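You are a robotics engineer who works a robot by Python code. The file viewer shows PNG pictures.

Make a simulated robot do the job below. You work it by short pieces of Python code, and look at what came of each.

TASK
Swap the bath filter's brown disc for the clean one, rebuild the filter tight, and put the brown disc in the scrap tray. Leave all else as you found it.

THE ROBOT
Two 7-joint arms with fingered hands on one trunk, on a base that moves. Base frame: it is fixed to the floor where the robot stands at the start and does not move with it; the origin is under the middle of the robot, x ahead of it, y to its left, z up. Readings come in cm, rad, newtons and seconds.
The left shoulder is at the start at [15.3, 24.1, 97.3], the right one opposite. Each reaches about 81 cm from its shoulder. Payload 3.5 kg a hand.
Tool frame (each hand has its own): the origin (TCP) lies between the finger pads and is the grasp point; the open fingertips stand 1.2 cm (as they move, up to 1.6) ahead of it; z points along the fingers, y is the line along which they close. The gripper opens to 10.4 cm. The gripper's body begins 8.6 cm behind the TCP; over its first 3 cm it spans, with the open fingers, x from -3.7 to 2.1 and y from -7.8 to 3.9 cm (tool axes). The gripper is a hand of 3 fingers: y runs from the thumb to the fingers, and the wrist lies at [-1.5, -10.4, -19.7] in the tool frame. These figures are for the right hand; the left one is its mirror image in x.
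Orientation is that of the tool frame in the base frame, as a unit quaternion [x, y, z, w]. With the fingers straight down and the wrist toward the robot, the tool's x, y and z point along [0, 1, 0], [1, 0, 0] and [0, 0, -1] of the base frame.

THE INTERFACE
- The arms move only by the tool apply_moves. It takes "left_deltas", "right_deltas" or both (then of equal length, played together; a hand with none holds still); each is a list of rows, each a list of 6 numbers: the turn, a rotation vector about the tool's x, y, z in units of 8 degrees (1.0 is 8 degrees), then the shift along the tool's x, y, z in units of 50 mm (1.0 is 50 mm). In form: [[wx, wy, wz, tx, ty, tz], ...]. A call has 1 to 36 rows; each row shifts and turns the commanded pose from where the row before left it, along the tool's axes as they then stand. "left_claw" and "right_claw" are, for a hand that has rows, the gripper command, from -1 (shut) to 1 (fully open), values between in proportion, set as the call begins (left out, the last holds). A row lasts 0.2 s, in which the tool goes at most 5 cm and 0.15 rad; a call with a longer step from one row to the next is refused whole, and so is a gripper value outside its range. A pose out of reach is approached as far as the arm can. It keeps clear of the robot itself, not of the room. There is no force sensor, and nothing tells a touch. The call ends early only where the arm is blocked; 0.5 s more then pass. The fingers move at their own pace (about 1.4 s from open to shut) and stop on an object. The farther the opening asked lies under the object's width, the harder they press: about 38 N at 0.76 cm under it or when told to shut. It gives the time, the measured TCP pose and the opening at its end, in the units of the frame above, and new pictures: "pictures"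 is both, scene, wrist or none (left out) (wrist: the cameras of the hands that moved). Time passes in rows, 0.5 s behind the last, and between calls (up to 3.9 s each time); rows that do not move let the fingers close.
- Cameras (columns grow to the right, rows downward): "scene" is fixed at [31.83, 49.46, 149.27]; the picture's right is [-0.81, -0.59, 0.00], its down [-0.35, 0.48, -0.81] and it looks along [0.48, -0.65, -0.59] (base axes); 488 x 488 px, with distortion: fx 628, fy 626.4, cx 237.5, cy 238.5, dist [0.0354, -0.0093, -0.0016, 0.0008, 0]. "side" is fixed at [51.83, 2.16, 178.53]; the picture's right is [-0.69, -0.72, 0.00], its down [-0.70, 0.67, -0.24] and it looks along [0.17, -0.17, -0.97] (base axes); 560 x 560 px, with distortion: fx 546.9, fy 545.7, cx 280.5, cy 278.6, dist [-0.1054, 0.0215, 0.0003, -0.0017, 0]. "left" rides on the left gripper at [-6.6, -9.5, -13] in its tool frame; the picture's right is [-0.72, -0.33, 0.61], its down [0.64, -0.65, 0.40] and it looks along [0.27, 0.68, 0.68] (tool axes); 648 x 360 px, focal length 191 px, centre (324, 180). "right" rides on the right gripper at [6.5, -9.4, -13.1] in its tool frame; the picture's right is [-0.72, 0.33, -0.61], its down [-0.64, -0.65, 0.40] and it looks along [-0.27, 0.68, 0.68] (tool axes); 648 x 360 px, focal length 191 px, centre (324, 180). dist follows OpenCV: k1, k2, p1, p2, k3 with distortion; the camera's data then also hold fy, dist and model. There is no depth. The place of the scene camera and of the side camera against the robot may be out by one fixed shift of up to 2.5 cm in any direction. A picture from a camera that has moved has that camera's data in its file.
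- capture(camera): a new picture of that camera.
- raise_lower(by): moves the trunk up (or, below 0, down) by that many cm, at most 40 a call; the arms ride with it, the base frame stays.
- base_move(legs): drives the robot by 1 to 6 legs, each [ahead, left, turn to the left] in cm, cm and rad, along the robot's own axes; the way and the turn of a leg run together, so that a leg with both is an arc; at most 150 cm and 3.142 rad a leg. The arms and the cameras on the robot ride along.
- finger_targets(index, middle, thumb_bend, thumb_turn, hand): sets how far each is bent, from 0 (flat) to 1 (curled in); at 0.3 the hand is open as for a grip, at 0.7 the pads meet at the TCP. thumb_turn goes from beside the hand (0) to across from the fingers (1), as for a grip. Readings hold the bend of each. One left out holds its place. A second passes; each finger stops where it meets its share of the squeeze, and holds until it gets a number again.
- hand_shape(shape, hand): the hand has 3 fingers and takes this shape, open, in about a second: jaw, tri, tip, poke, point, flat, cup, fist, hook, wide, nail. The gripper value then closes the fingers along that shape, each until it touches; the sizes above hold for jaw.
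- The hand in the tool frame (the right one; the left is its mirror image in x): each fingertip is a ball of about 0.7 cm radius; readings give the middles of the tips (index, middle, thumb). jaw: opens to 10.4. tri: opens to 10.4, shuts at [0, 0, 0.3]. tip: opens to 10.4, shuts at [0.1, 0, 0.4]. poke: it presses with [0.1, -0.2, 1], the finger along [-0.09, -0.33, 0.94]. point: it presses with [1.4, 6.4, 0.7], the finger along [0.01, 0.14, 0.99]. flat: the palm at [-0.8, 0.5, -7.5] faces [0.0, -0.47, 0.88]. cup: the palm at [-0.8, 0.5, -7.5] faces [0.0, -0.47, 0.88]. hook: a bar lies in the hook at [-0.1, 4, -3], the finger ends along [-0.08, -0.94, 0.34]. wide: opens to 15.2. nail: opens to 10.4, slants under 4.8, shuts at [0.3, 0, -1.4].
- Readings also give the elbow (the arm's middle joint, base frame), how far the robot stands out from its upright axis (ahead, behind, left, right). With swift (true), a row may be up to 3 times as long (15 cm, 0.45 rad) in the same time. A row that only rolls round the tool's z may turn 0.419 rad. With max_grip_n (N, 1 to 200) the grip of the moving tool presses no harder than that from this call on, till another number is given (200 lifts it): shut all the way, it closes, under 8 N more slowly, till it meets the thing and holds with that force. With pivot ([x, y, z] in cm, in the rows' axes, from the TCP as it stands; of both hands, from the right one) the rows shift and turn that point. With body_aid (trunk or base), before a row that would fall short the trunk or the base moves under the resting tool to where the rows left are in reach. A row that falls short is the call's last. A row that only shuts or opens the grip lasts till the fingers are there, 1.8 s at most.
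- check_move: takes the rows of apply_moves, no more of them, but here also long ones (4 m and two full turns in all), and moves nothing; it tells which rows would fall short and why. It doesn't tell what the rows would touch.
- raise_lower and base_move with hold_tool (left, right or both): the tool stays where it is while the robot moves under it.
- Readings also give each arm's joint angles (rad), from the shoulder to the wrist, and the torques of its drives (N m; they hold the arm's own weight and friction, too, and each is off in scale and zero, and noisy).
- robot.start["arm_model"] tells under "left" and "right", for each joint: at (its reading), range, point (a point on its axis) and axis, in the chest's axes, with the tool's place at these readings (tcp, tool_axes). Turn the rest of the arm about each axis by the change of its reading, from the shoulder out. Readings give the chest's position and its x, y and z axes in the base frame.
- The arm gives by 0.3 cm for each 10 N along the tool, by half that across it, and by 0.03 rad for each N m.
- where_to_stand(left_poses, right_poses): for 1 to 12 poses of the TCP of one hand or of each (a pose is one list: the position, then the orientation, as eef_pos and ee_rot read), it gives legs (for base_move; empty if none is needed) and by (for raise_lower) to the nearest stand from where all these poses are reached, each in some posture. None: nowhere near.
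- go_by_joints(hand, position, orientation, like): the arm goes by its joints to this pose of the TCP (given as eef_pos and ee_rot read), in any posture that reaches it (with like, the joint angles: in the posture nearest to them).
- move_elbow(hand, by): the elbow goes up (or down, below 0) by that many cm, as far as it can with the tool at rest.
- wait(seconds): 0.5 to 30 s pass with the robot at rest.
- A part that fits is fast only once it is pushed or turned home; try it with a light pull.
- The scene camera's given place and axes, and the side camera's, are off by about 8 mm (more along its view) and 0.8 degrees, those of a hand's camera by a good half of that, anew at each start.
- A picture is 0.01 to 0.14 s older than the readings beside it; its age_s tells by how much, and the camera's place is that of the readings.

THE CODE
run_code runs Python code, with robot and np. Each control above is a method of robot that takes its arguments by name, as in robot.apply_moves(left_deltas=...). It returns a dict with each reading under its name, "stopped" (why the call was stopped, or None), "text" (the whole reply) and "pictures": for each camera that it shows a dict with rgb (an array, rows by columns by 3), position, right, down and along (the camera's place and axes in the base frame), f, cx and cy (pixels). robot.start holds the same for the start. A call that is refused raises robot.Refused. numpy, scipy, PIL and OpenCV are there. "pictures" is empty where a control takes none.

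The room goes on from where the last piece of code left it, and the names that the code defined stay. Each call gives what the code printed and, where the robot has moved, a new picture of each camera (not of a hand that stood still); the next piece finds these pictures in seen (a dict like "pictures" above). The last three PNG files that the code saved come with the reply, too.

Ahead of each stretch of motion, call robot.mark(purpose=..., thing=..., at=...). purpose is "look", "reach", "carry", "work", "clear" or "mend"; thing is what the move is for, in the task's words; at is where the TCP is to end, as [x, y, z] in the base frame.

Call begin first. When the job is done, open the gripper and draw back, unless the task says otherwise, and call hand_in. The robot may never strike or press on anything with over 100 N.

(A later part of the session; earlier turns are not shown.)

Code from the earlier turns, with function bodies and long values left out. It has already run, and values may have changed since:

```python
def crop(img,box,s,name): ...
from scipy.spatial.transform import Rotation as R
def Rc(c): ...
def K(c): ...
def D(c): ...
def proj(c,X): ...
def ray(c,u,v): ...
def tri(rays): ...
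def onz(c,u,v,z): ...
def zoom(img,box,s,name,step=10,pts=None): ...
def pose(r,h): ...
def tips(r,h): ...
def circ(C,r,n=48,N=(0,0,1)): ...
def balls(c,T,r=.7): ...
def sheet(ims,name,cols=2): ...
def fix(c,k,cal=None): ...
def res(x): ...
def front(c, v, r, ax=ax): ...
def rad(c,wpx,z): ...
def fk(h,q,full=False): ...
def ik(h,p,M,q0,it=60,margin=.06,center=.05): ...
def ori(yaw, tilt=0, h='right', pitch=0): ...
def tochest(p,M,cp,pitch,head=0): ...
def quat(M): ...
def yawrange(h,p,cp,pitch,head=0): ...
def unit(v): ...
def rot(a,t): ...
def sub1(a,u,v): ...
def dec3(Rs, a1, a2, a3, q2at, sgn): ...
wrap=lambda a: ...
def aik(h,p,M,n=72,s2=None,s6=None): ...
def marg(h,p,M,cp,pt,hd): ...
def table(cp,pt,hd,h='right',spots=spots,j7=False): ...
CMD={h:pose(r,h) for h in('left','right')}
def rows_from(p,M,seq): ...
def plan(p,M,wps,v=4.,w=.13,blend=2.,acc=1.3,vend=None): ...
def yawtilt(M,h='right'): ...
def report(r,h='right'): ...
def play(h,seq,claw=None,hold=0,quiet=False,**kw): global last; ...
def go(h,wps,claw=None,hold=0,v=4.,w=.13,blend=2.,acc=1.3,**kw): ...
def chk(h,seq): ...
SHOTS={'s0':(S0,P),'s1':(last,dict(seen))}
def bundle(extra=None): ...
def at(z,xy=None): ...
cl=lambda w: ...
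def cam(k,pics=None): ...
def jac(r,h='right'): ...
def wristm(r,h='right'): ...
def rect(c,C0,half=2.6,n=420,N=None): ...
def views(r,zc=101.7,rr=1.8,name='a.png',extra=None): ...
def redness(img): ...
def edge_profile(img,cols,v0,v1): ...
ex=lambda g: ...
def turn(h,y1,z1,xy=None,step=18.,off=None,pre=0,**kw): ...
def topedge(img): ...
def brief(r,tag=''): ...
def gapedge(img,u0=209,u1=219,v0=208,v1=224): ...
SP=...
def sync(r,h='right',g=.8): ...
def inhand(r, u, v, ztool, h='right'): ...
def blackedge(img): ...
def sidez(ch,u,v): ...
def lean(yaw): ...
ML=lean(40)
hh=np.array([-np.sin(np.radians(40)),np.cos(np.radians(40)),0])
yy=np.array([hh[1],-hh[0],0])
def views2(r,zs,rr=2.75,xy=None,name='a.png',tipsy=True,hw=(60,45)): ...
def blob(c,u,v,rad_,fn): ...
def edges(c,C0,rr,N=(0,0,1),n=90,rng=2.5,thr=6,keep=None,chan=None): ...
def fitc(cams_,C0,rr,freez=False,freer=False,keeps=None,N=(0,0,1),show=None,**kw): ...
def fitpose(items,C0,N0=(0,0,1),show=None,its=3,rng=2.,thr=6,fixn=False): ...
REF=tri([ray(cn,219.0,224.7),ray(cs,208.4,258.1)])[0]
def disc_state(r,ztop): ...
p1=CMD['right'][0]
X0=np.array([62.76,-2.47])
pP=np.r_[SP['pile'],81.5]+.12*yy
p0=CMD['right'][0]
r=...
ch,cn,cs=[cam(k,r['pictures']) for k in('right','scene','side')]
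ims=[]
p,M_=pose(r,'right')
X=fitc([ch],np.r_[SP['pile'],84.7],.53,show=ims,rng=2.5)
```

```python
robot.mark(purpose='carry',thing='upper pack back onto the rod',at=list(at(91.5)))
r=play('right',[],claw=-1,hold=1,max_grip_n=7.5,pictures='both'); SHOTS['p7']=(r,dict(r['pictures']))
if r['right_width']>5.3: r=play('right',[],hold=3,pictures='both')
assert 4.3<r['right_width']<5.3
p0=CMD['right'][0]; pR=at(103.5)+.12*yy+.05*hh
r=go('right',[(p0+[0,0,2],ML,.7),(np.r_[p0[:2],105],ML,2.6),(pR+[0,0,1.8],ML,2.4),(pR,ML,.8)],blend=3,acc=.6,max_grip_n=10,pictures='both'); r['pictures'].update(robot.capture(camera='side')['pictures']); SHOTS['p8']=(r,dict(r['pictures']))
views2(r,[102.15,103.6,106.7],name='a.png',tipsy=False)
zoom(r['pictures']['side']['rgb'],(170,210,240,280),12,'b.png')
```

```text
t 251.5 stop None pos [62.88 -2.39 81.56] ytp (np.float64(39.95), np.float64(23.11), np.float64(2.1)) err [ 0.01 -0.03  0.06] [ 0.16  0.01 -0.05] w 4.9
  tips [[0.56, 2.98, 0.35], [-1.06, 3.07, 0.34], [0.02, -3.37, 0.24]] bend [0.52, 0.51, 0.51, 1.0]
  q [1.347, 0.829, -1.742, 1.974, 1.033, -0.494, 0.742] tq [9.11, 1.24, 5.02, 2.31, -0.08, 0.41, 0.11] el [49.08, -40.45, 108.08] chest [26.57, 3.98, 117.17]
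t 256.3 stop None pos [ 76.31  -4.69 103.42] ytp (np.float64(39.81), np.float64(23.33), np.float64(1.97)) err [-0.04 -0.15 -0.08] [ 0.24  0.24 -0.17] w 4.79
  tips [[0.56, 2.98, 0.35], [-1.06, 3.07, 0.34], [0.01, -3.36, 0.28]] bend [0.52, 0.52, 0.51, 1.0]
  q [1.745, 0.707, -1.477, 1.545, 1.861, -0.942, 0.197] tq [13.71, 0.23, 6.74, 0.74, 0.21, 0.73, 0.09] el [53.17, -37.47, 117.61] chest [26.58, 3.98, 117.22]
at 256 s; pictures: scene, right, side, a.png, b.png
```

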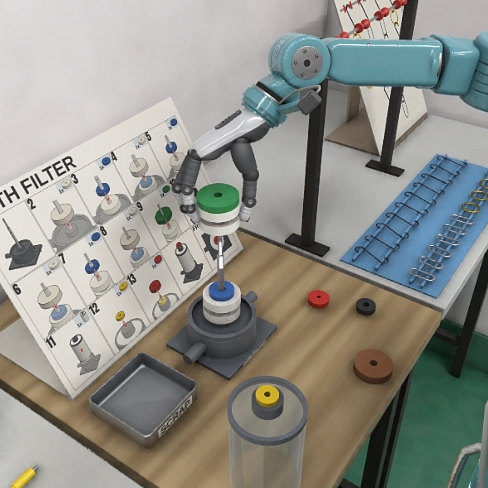

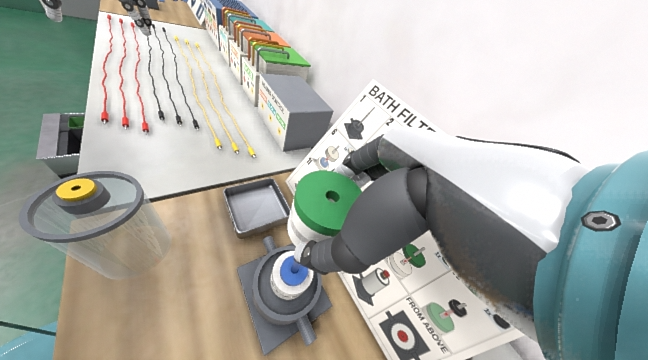

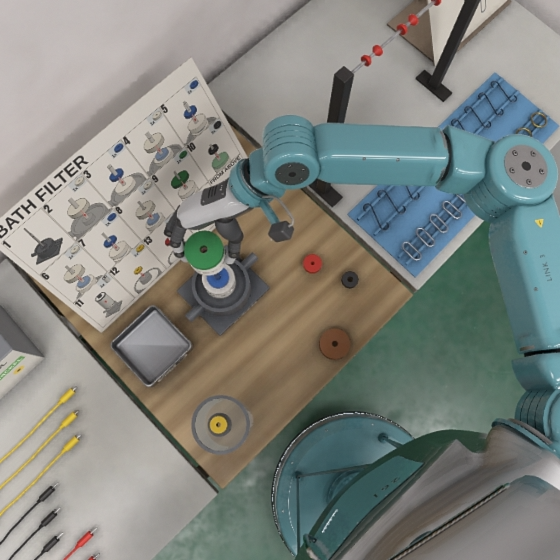

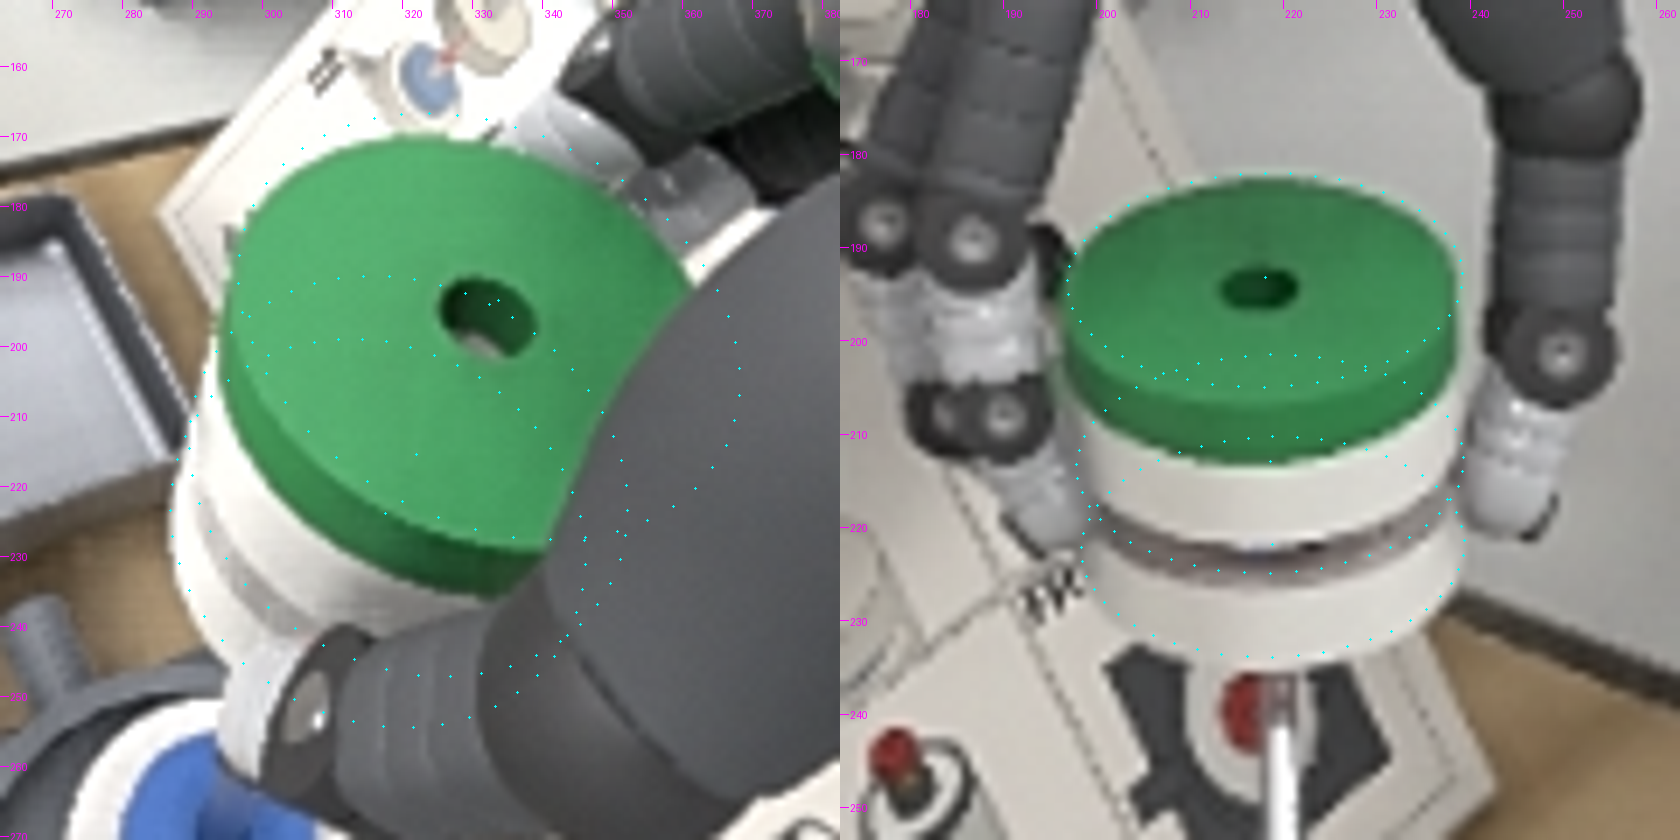

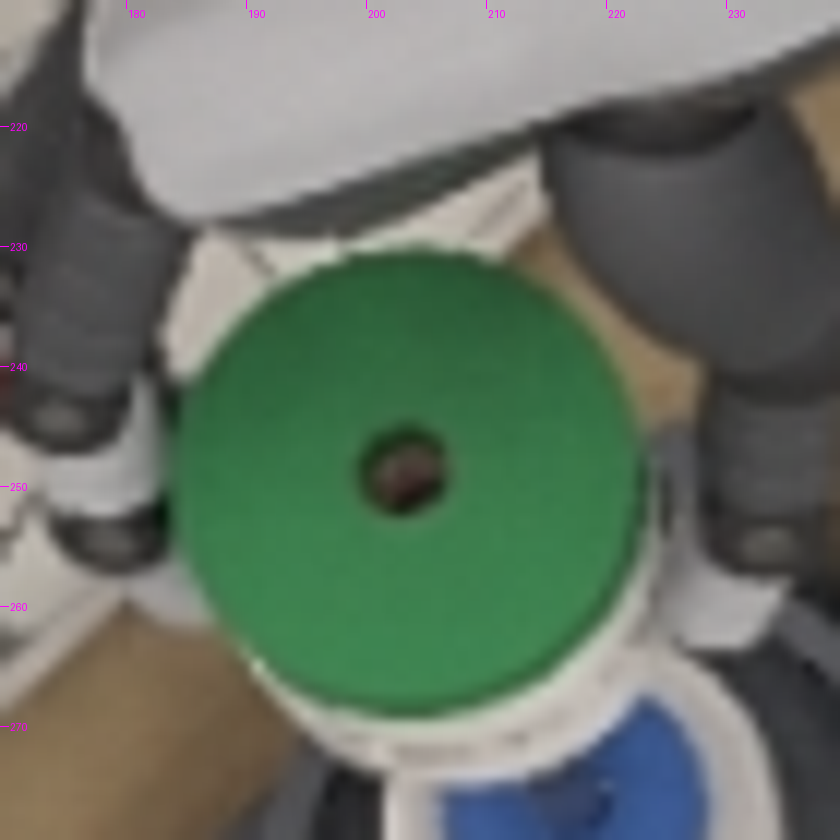

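```python
def pile_state(r,ztop,rod=False):
    ch,cn,cs=[cam(k,r['pictures']) for k in('right','scene','side')]; ims=[]; X=at(ztop)
    un,vn=proj(cn,X)[0]; us,vs=proj(cs,X)[0]; g=4 if rod else -1
    it=[(cn,0,2.78,lambda u,v:v<vn-2 and abs(u-un)>g),(cn,-.95,2.78,lambda u,v:v>vn+9),(cn,-2.4,2.78,lambda u,v:v>vn+20),(cn,-4.55,2.78,lambda u,v:v>vn+32 and abs(u-un)>3),(cs,0,2.78,lambda u,v:v<vs),(cs,-.95,2.78,lambda u,v:v>vs+8)]
    ih=[(ch,0,2.78,lambda u,v:v<195 and u<(335 if rod else 360)),(ch,-.95,2.78,lambda u,v:v>205 and u<330),(ch,-2.4,2.78,lambda u,v:v>218 and u<303),(ch,-4.55,2.78,lambda u,v:v>224 and u<293)]
    if not rod: it+=[(cn,0,.53,None),(cs,0,.53,None)]; ih+=[(ch,0,.53,None)]
    A=fitpose(it,X,show=ims,rng=2.5); print('  bottom off',((A[0]-4.55*A[1])[:2]-REF[:2]).round(2),'top off',(A[0][:2]-REF[:2]).round(2))
    B=fitpose(ih,X,show=ims,rng=3); p,M_=pose(r,'right'); print('  hand: top',(M_.T@(B[0]-p)).round(2))
    sheet(ims,'a.png',3); return A,B
A,B=pile_state(r,106.55)
# the same fit while the pack was still on the rod, as a reference
SHOTS['p3'][0]['pictures']['side']=r['pictures']['side']
ch=cam('right',SHOTS['p3'][1]); ih=[(ch,0,2.78,lambda u,v:v<195 and u<335),(ch,-.95,2.78,lambda u,v:v>205 and u<330),(ch,-2.4,2.78,lambda u,v:v>218 and u<303),(ch,-4.55,2.78,lambda u,v:v>224 and u<293)]
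B0=fitpose(ih,at(97.72)); p,M_=pose(SHOTS['p3'][0],'right'); print('  hand ref: top',(M_.T@(B0[0]-p)).round(2))
cn=cam('scene',SHOTS['p3'][1]); un,vn=proj(cn,at(97.72))[0]
A0=fitpose([(cn,0,2.78,lambda u,v:v<vn-2 and abs(u-un)>4),(cn,-.95,2.78,lambda u,v:v>vn+9),(cn,-2.4,2.78,lambda u,v:v>vn+20),(cn,-4.55,2.78,lambda u,v:v>vn+32 and abs(u-un)>3)],at(97.72))
```

```text
centre [ 76.34  -4.56 106.52] off axis [0.05 0.09] tilt h,y deg [1.6 1.3] inliers 389 397
  bottom off [ 0.07 -0.07] top off [0.06 0.09]
centre [ 76.34  -4.6  106.34] off axis [0.04 0.05] tilt h,y deg [1.8 1.4] inliers 150 155
  hand: top [ 1.2   0.18 -2.66]
centre [76.36 -4.61 97.55] off axis [0.07 0.04] tilt h,y deg [-1.   0.2] inliers 57 60
  hand ref: top [ 1.14  0.15 -2.84]
centre [76.15 -4.56 97.78] off axis [-0.15  0.09] tilt h,y deg [-0.4 -0.2] inliers 124 128
at 256 s; pictures: a.png
```

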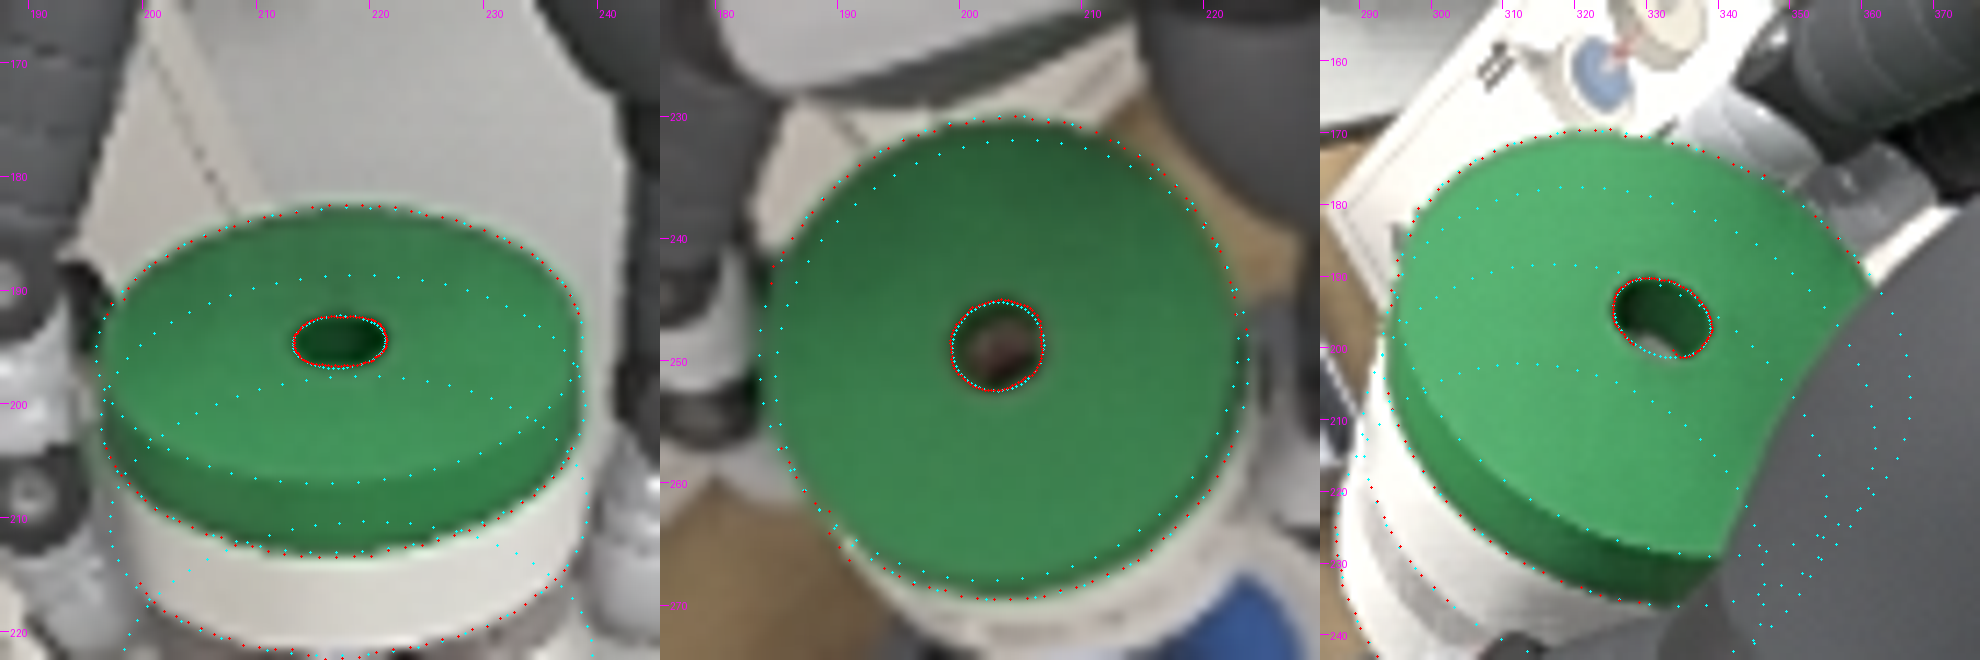

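```python
for k in ['scene','side','right']:
    r['pictures'].update(robot.capture(camera=k)['pictures'])
A,B=pile_state(r,106.52,rod=False)
from PIL import Image
Image.fromarray(r['pictures']['scene']['rgb']).resize((976,976),Image.LANCZOS).save('b.png')
```

```text
centre [ 76.34  -4.56 106.52] off axis [0.05 0.09] tilt h,y deg [1.6 1.2] inliers 390 398
  bottom off [ 0.07 -0.07] top off [0.06 0.09]
centre [ 76.33  -4.6  106.34] off axis [0.04 0.05] tilt h,y deg [1.8 1.3] inliers 150 156
  hand: top [ 1.2   0.17 -2.66]
at 256 s; pictures: a.png, b.png
```

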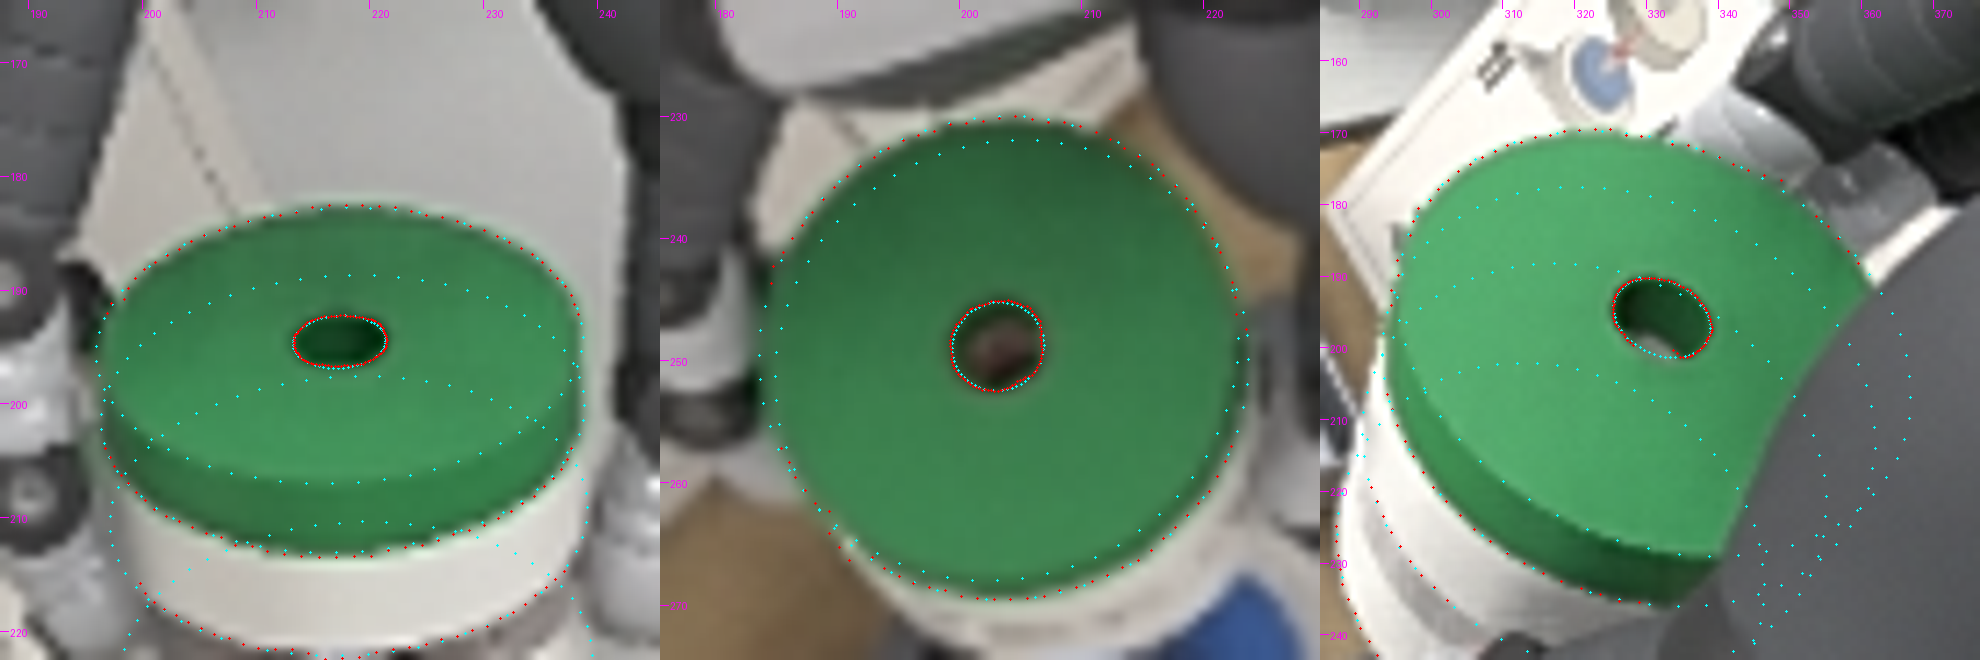

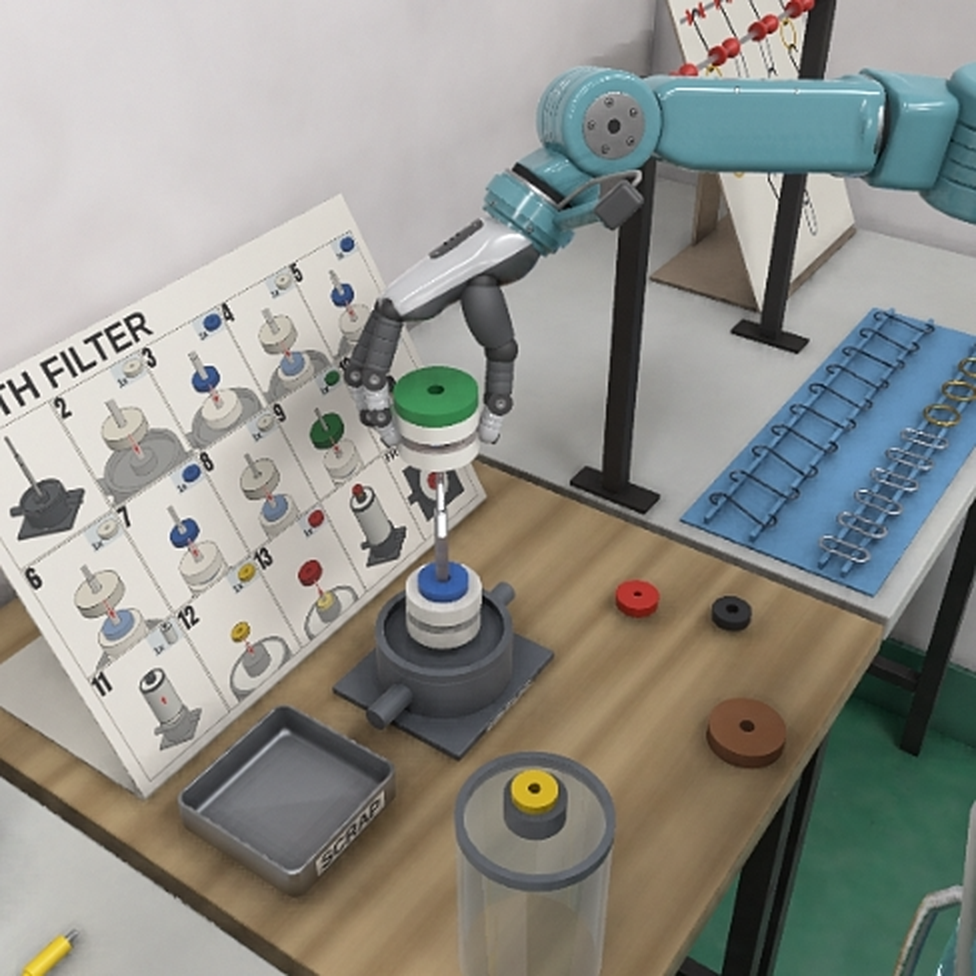

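```python
C,N=A
bot=C-4.55*N
ax_=np.cross(N,[0,0,1.]); Rl=R.from_rotvec(ax_*0.8).as_matrix()
p0,M_=CMD['right']
dxy=np.r_[REF[:2]-bot[:2],0]+np.array([0,-0.01,0])
p1=bot+Rl@(p0-bot)+dxy; ML2=Rl@M_
print(p0,p1,bot)
robot.mark(purpose='carry',thing='upper discs, spacer and green plate onto the rod',at=[float(p1[0]),float(p1[1]),91.6])
zs=[-0.15,-0.4,-0.7,-1.05,-1.5,-2.0,-2.55,-3.1,-3.65,-4.15,-4.55,-4.8]
seq=[(p1+[0,0,z],ML2) for z in zs]
seq[0]=((p0+p1)/2+[0,0,-0.1],R.from_rotvec(ax_*0.4).as_matrix()@M_)
r=play('right',seq,pictures='both')
r['pictures'].update(robot.capture(camera='side')['pictures'])
A,B=pile_state(r,106.52-4.8+(p1[2]-p0[2])*0,rod=False)
zoom(r['pictures']['scene']['rgb'],(170,170,270,330),6,'b.png')
```

```text
[ 76.35483315  -4.53657632 103.5       ] [ 76.28891482  -4.51987704 103.50447373] [ 76.34979017  -4.71763372 101.97754688]
t 259.0 stop None pos [76.35 -4.65 98.74] ytp (np.float64(39.84), np.float64(24.44), np.float64(3.01)) err [ 0.06 -0.13  0.04] [ 0.17  0.1  -0.1 ] w 4.79
  tips [[0.56, 2.98, 0.35], [-1.06, 3.07, 0.34], [0.01, -3.36, 0.28]] bend [0.52, 0.52, 0.51, 1.0]
  q [1.634, 0.723, -1.48, 1.557, 1.827, -0.853, 0.15] tq [13.49, -0.3, 6.79, 0.93, 0.29, 0.74, 0.06] el [53.11, -37.94, 115.01] chest [26.58, 3.98, 117.22]
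centre [ 76.27  -4.67 101.77] off axis [-0.02 -0.01] tilt h,y deg [0.3 0.3] inliers 368 381
  bottom off [-0.01 -0.05] top off [-0.01 -0.02]
centre [ 76.41  -4.61 101.84] off axis [0.12 0.05] tilt h,y deg [0.9 0.5] inliers 153 161
  hand: top [ 1.28  0.24 -2.82]
at 259 s; pictures: scene, right, side, a.png, b.png
```

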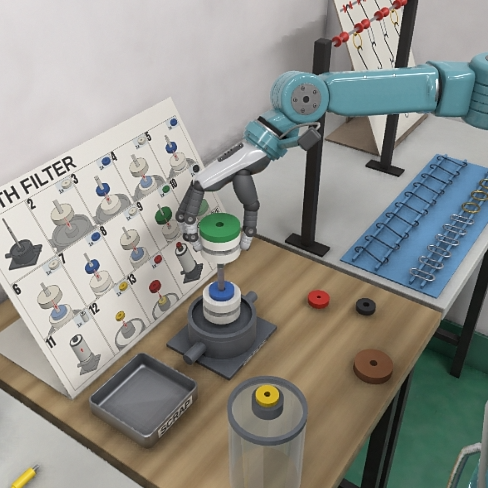

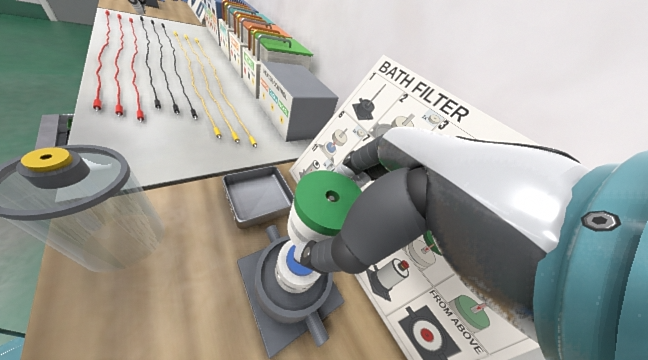

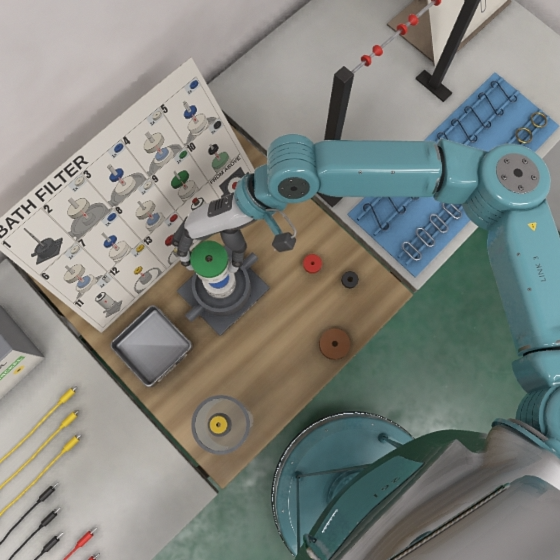

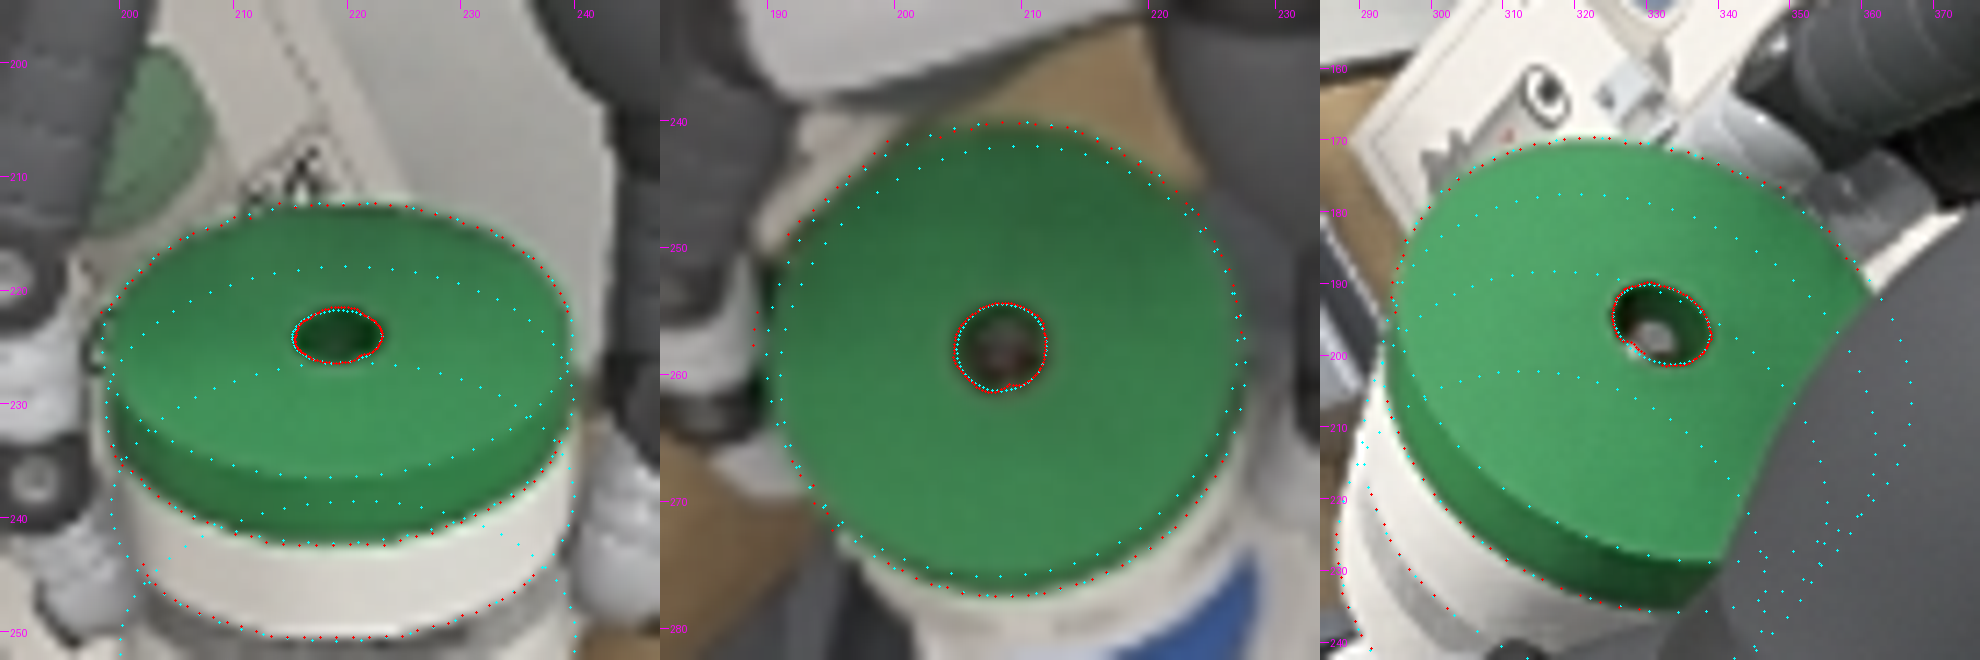

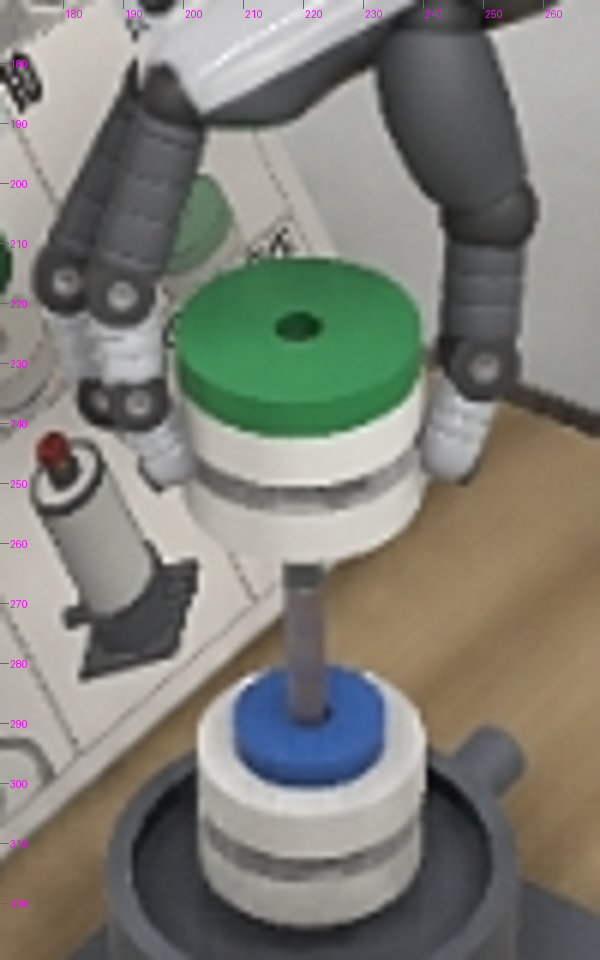

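```python
p1,M_=CMD['right']
p1=p1+[0.01,0.04,0]
zs=[-0.2,-0.45,-0.7,-0.9,-1.1,-1.3,-1.5]
r=play('right',[(p1+[0,0,z],M_) for z in zs],pictures='both')
r['pictures'].update(robot.capture(camera='side')['pictures'])
A,B=pile_state(r,101.77-1.5,rod=True)
zoom(r['pictures']['scene']['rgb'],(170,170,270,330),6,'b.png')
```

```text
t 260.9 stop None pos [76.27 -4.61 97.12] ytp (np.float64(39.85), np.float64(24.54), np.float64(2.96)) err [-0.03 -0.13 -0.08] [ 0.21  0.2  -0.08] w 4.79
  tips [[0.56, 2.98, 0.35], [-1.06, 3.07, 0.34], [0.01, -3.36, 0.28]] bend [0.52, 0.52, 0.51, 1.0]
  q [1.637, 0.723, -1.522, 1.559, 1.836, -0.813, 0.138] tq [13.32, -0.32, 6.81, 0.8, 0.23, 0.74, 0.05] el [52.9, -37.85, 114.68] chest [26.43, 3.93, 117.05]
centre [ 76.21  -4.55 100.3 ] off axis [-0.08  0.11] tilt h,y deg [0.7 0.2] inliers 194 201
  bottom off [-0.05  0.05] top off [-0.07  0.1 ]
centre [ 76.31  -4.5  100.14] off axis [0.02 0.15] tilt h,y deg [0.3 0.1] inliers 62 65
  hand: top [ 1.31  0.26 -2.72]
at 261 s; pictures: scene, right, side, a.png, b.png
```

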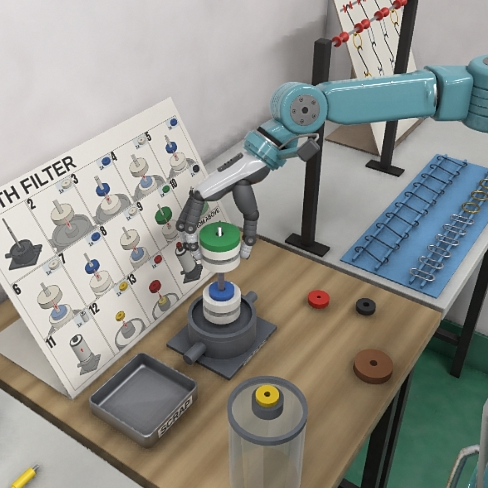

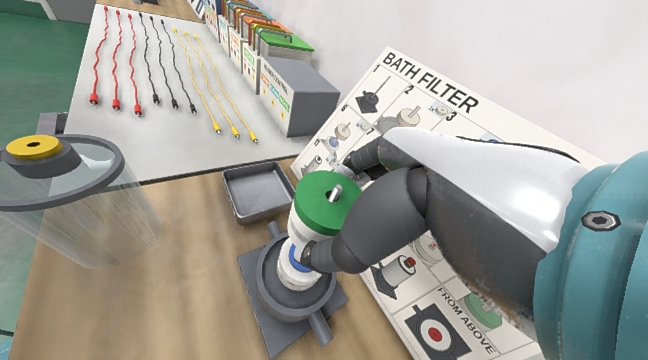

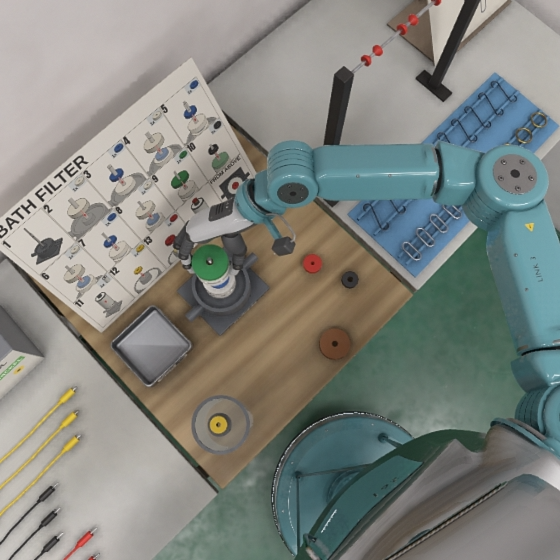

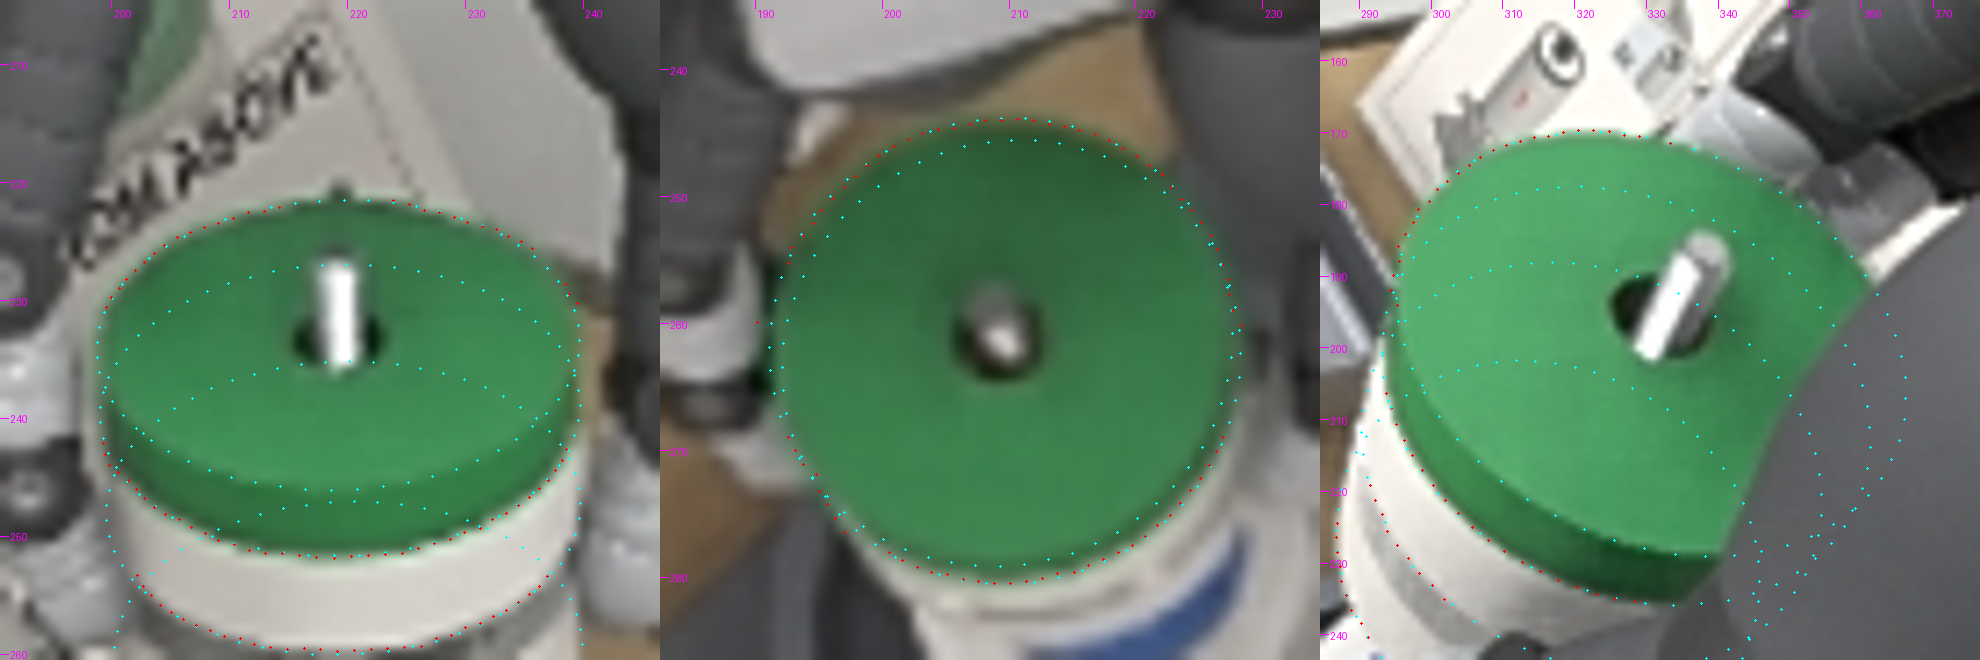

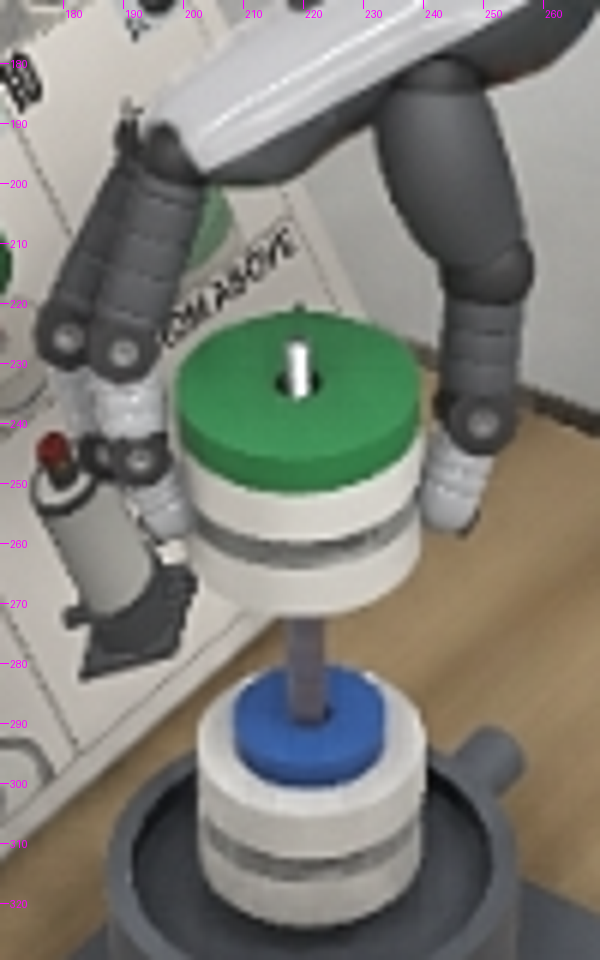

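```python
p1,M_=CMD['right']
p1=p1+[0.04,-0.06,0]
zs=-np.cumsum([.25,.35,.4,.4,.45,.45,.45,.45,.45,.45,.45,.4,.3,.2,.12])
print(zs[-1])
r=play('right',[(p1+[0,0,z],M_) for z in zs],pictures='both')
r['pictures'].update(robot.capture(camera='side')['pictures'])
A,B=pile_state(r,94.72,rod=True)
zoom(r['pictures']['scene']['rgb'],(170,190,270,340),6,'b.png')
```

```text
-5.570000000000001
t 264.1 stop None pos [76.28 -4.65 91.64] ytp (np.float64(39.85), np.float64(24.54), np.float64(2.96)) err [-0.06 -0.11  0.01] [ 0.21  0.2  -0.08] w 4.75
  tips [[0.56, 2.98, 0.35], [-1.06, 3.07, 0.34], [0.01, -3.36, 0.28]] bend [0.52, 0.51, 0.51, 1.0]
  q [1.522, 0.705, -1.529, 1.52, 1.798, -0.737, 0.075] tq [12.86, -0.15, 6.44, 1.1, 0.24, 0.51, -0.01] el [52.74, -37.46, 111.63] chest [26.44, 3.93, 117.05]
centre [76.23 -4.61 94.83] off axis [-0.07  0.04] tilt h,y deg [0.8 0.3] inliers 173 184
  bottom off [-0.03 -0.03] top off [-0.06  0.04]
centre [76.47 -4.61 94.53] off axis [0.18 0.04] tilt h,y deg [-0.3 -0.3] inliers 56 61
  hand: top [ 1.11  0.32 -2.65]
at 264 s; pictures: scene, right, side, a.png, b.png
```

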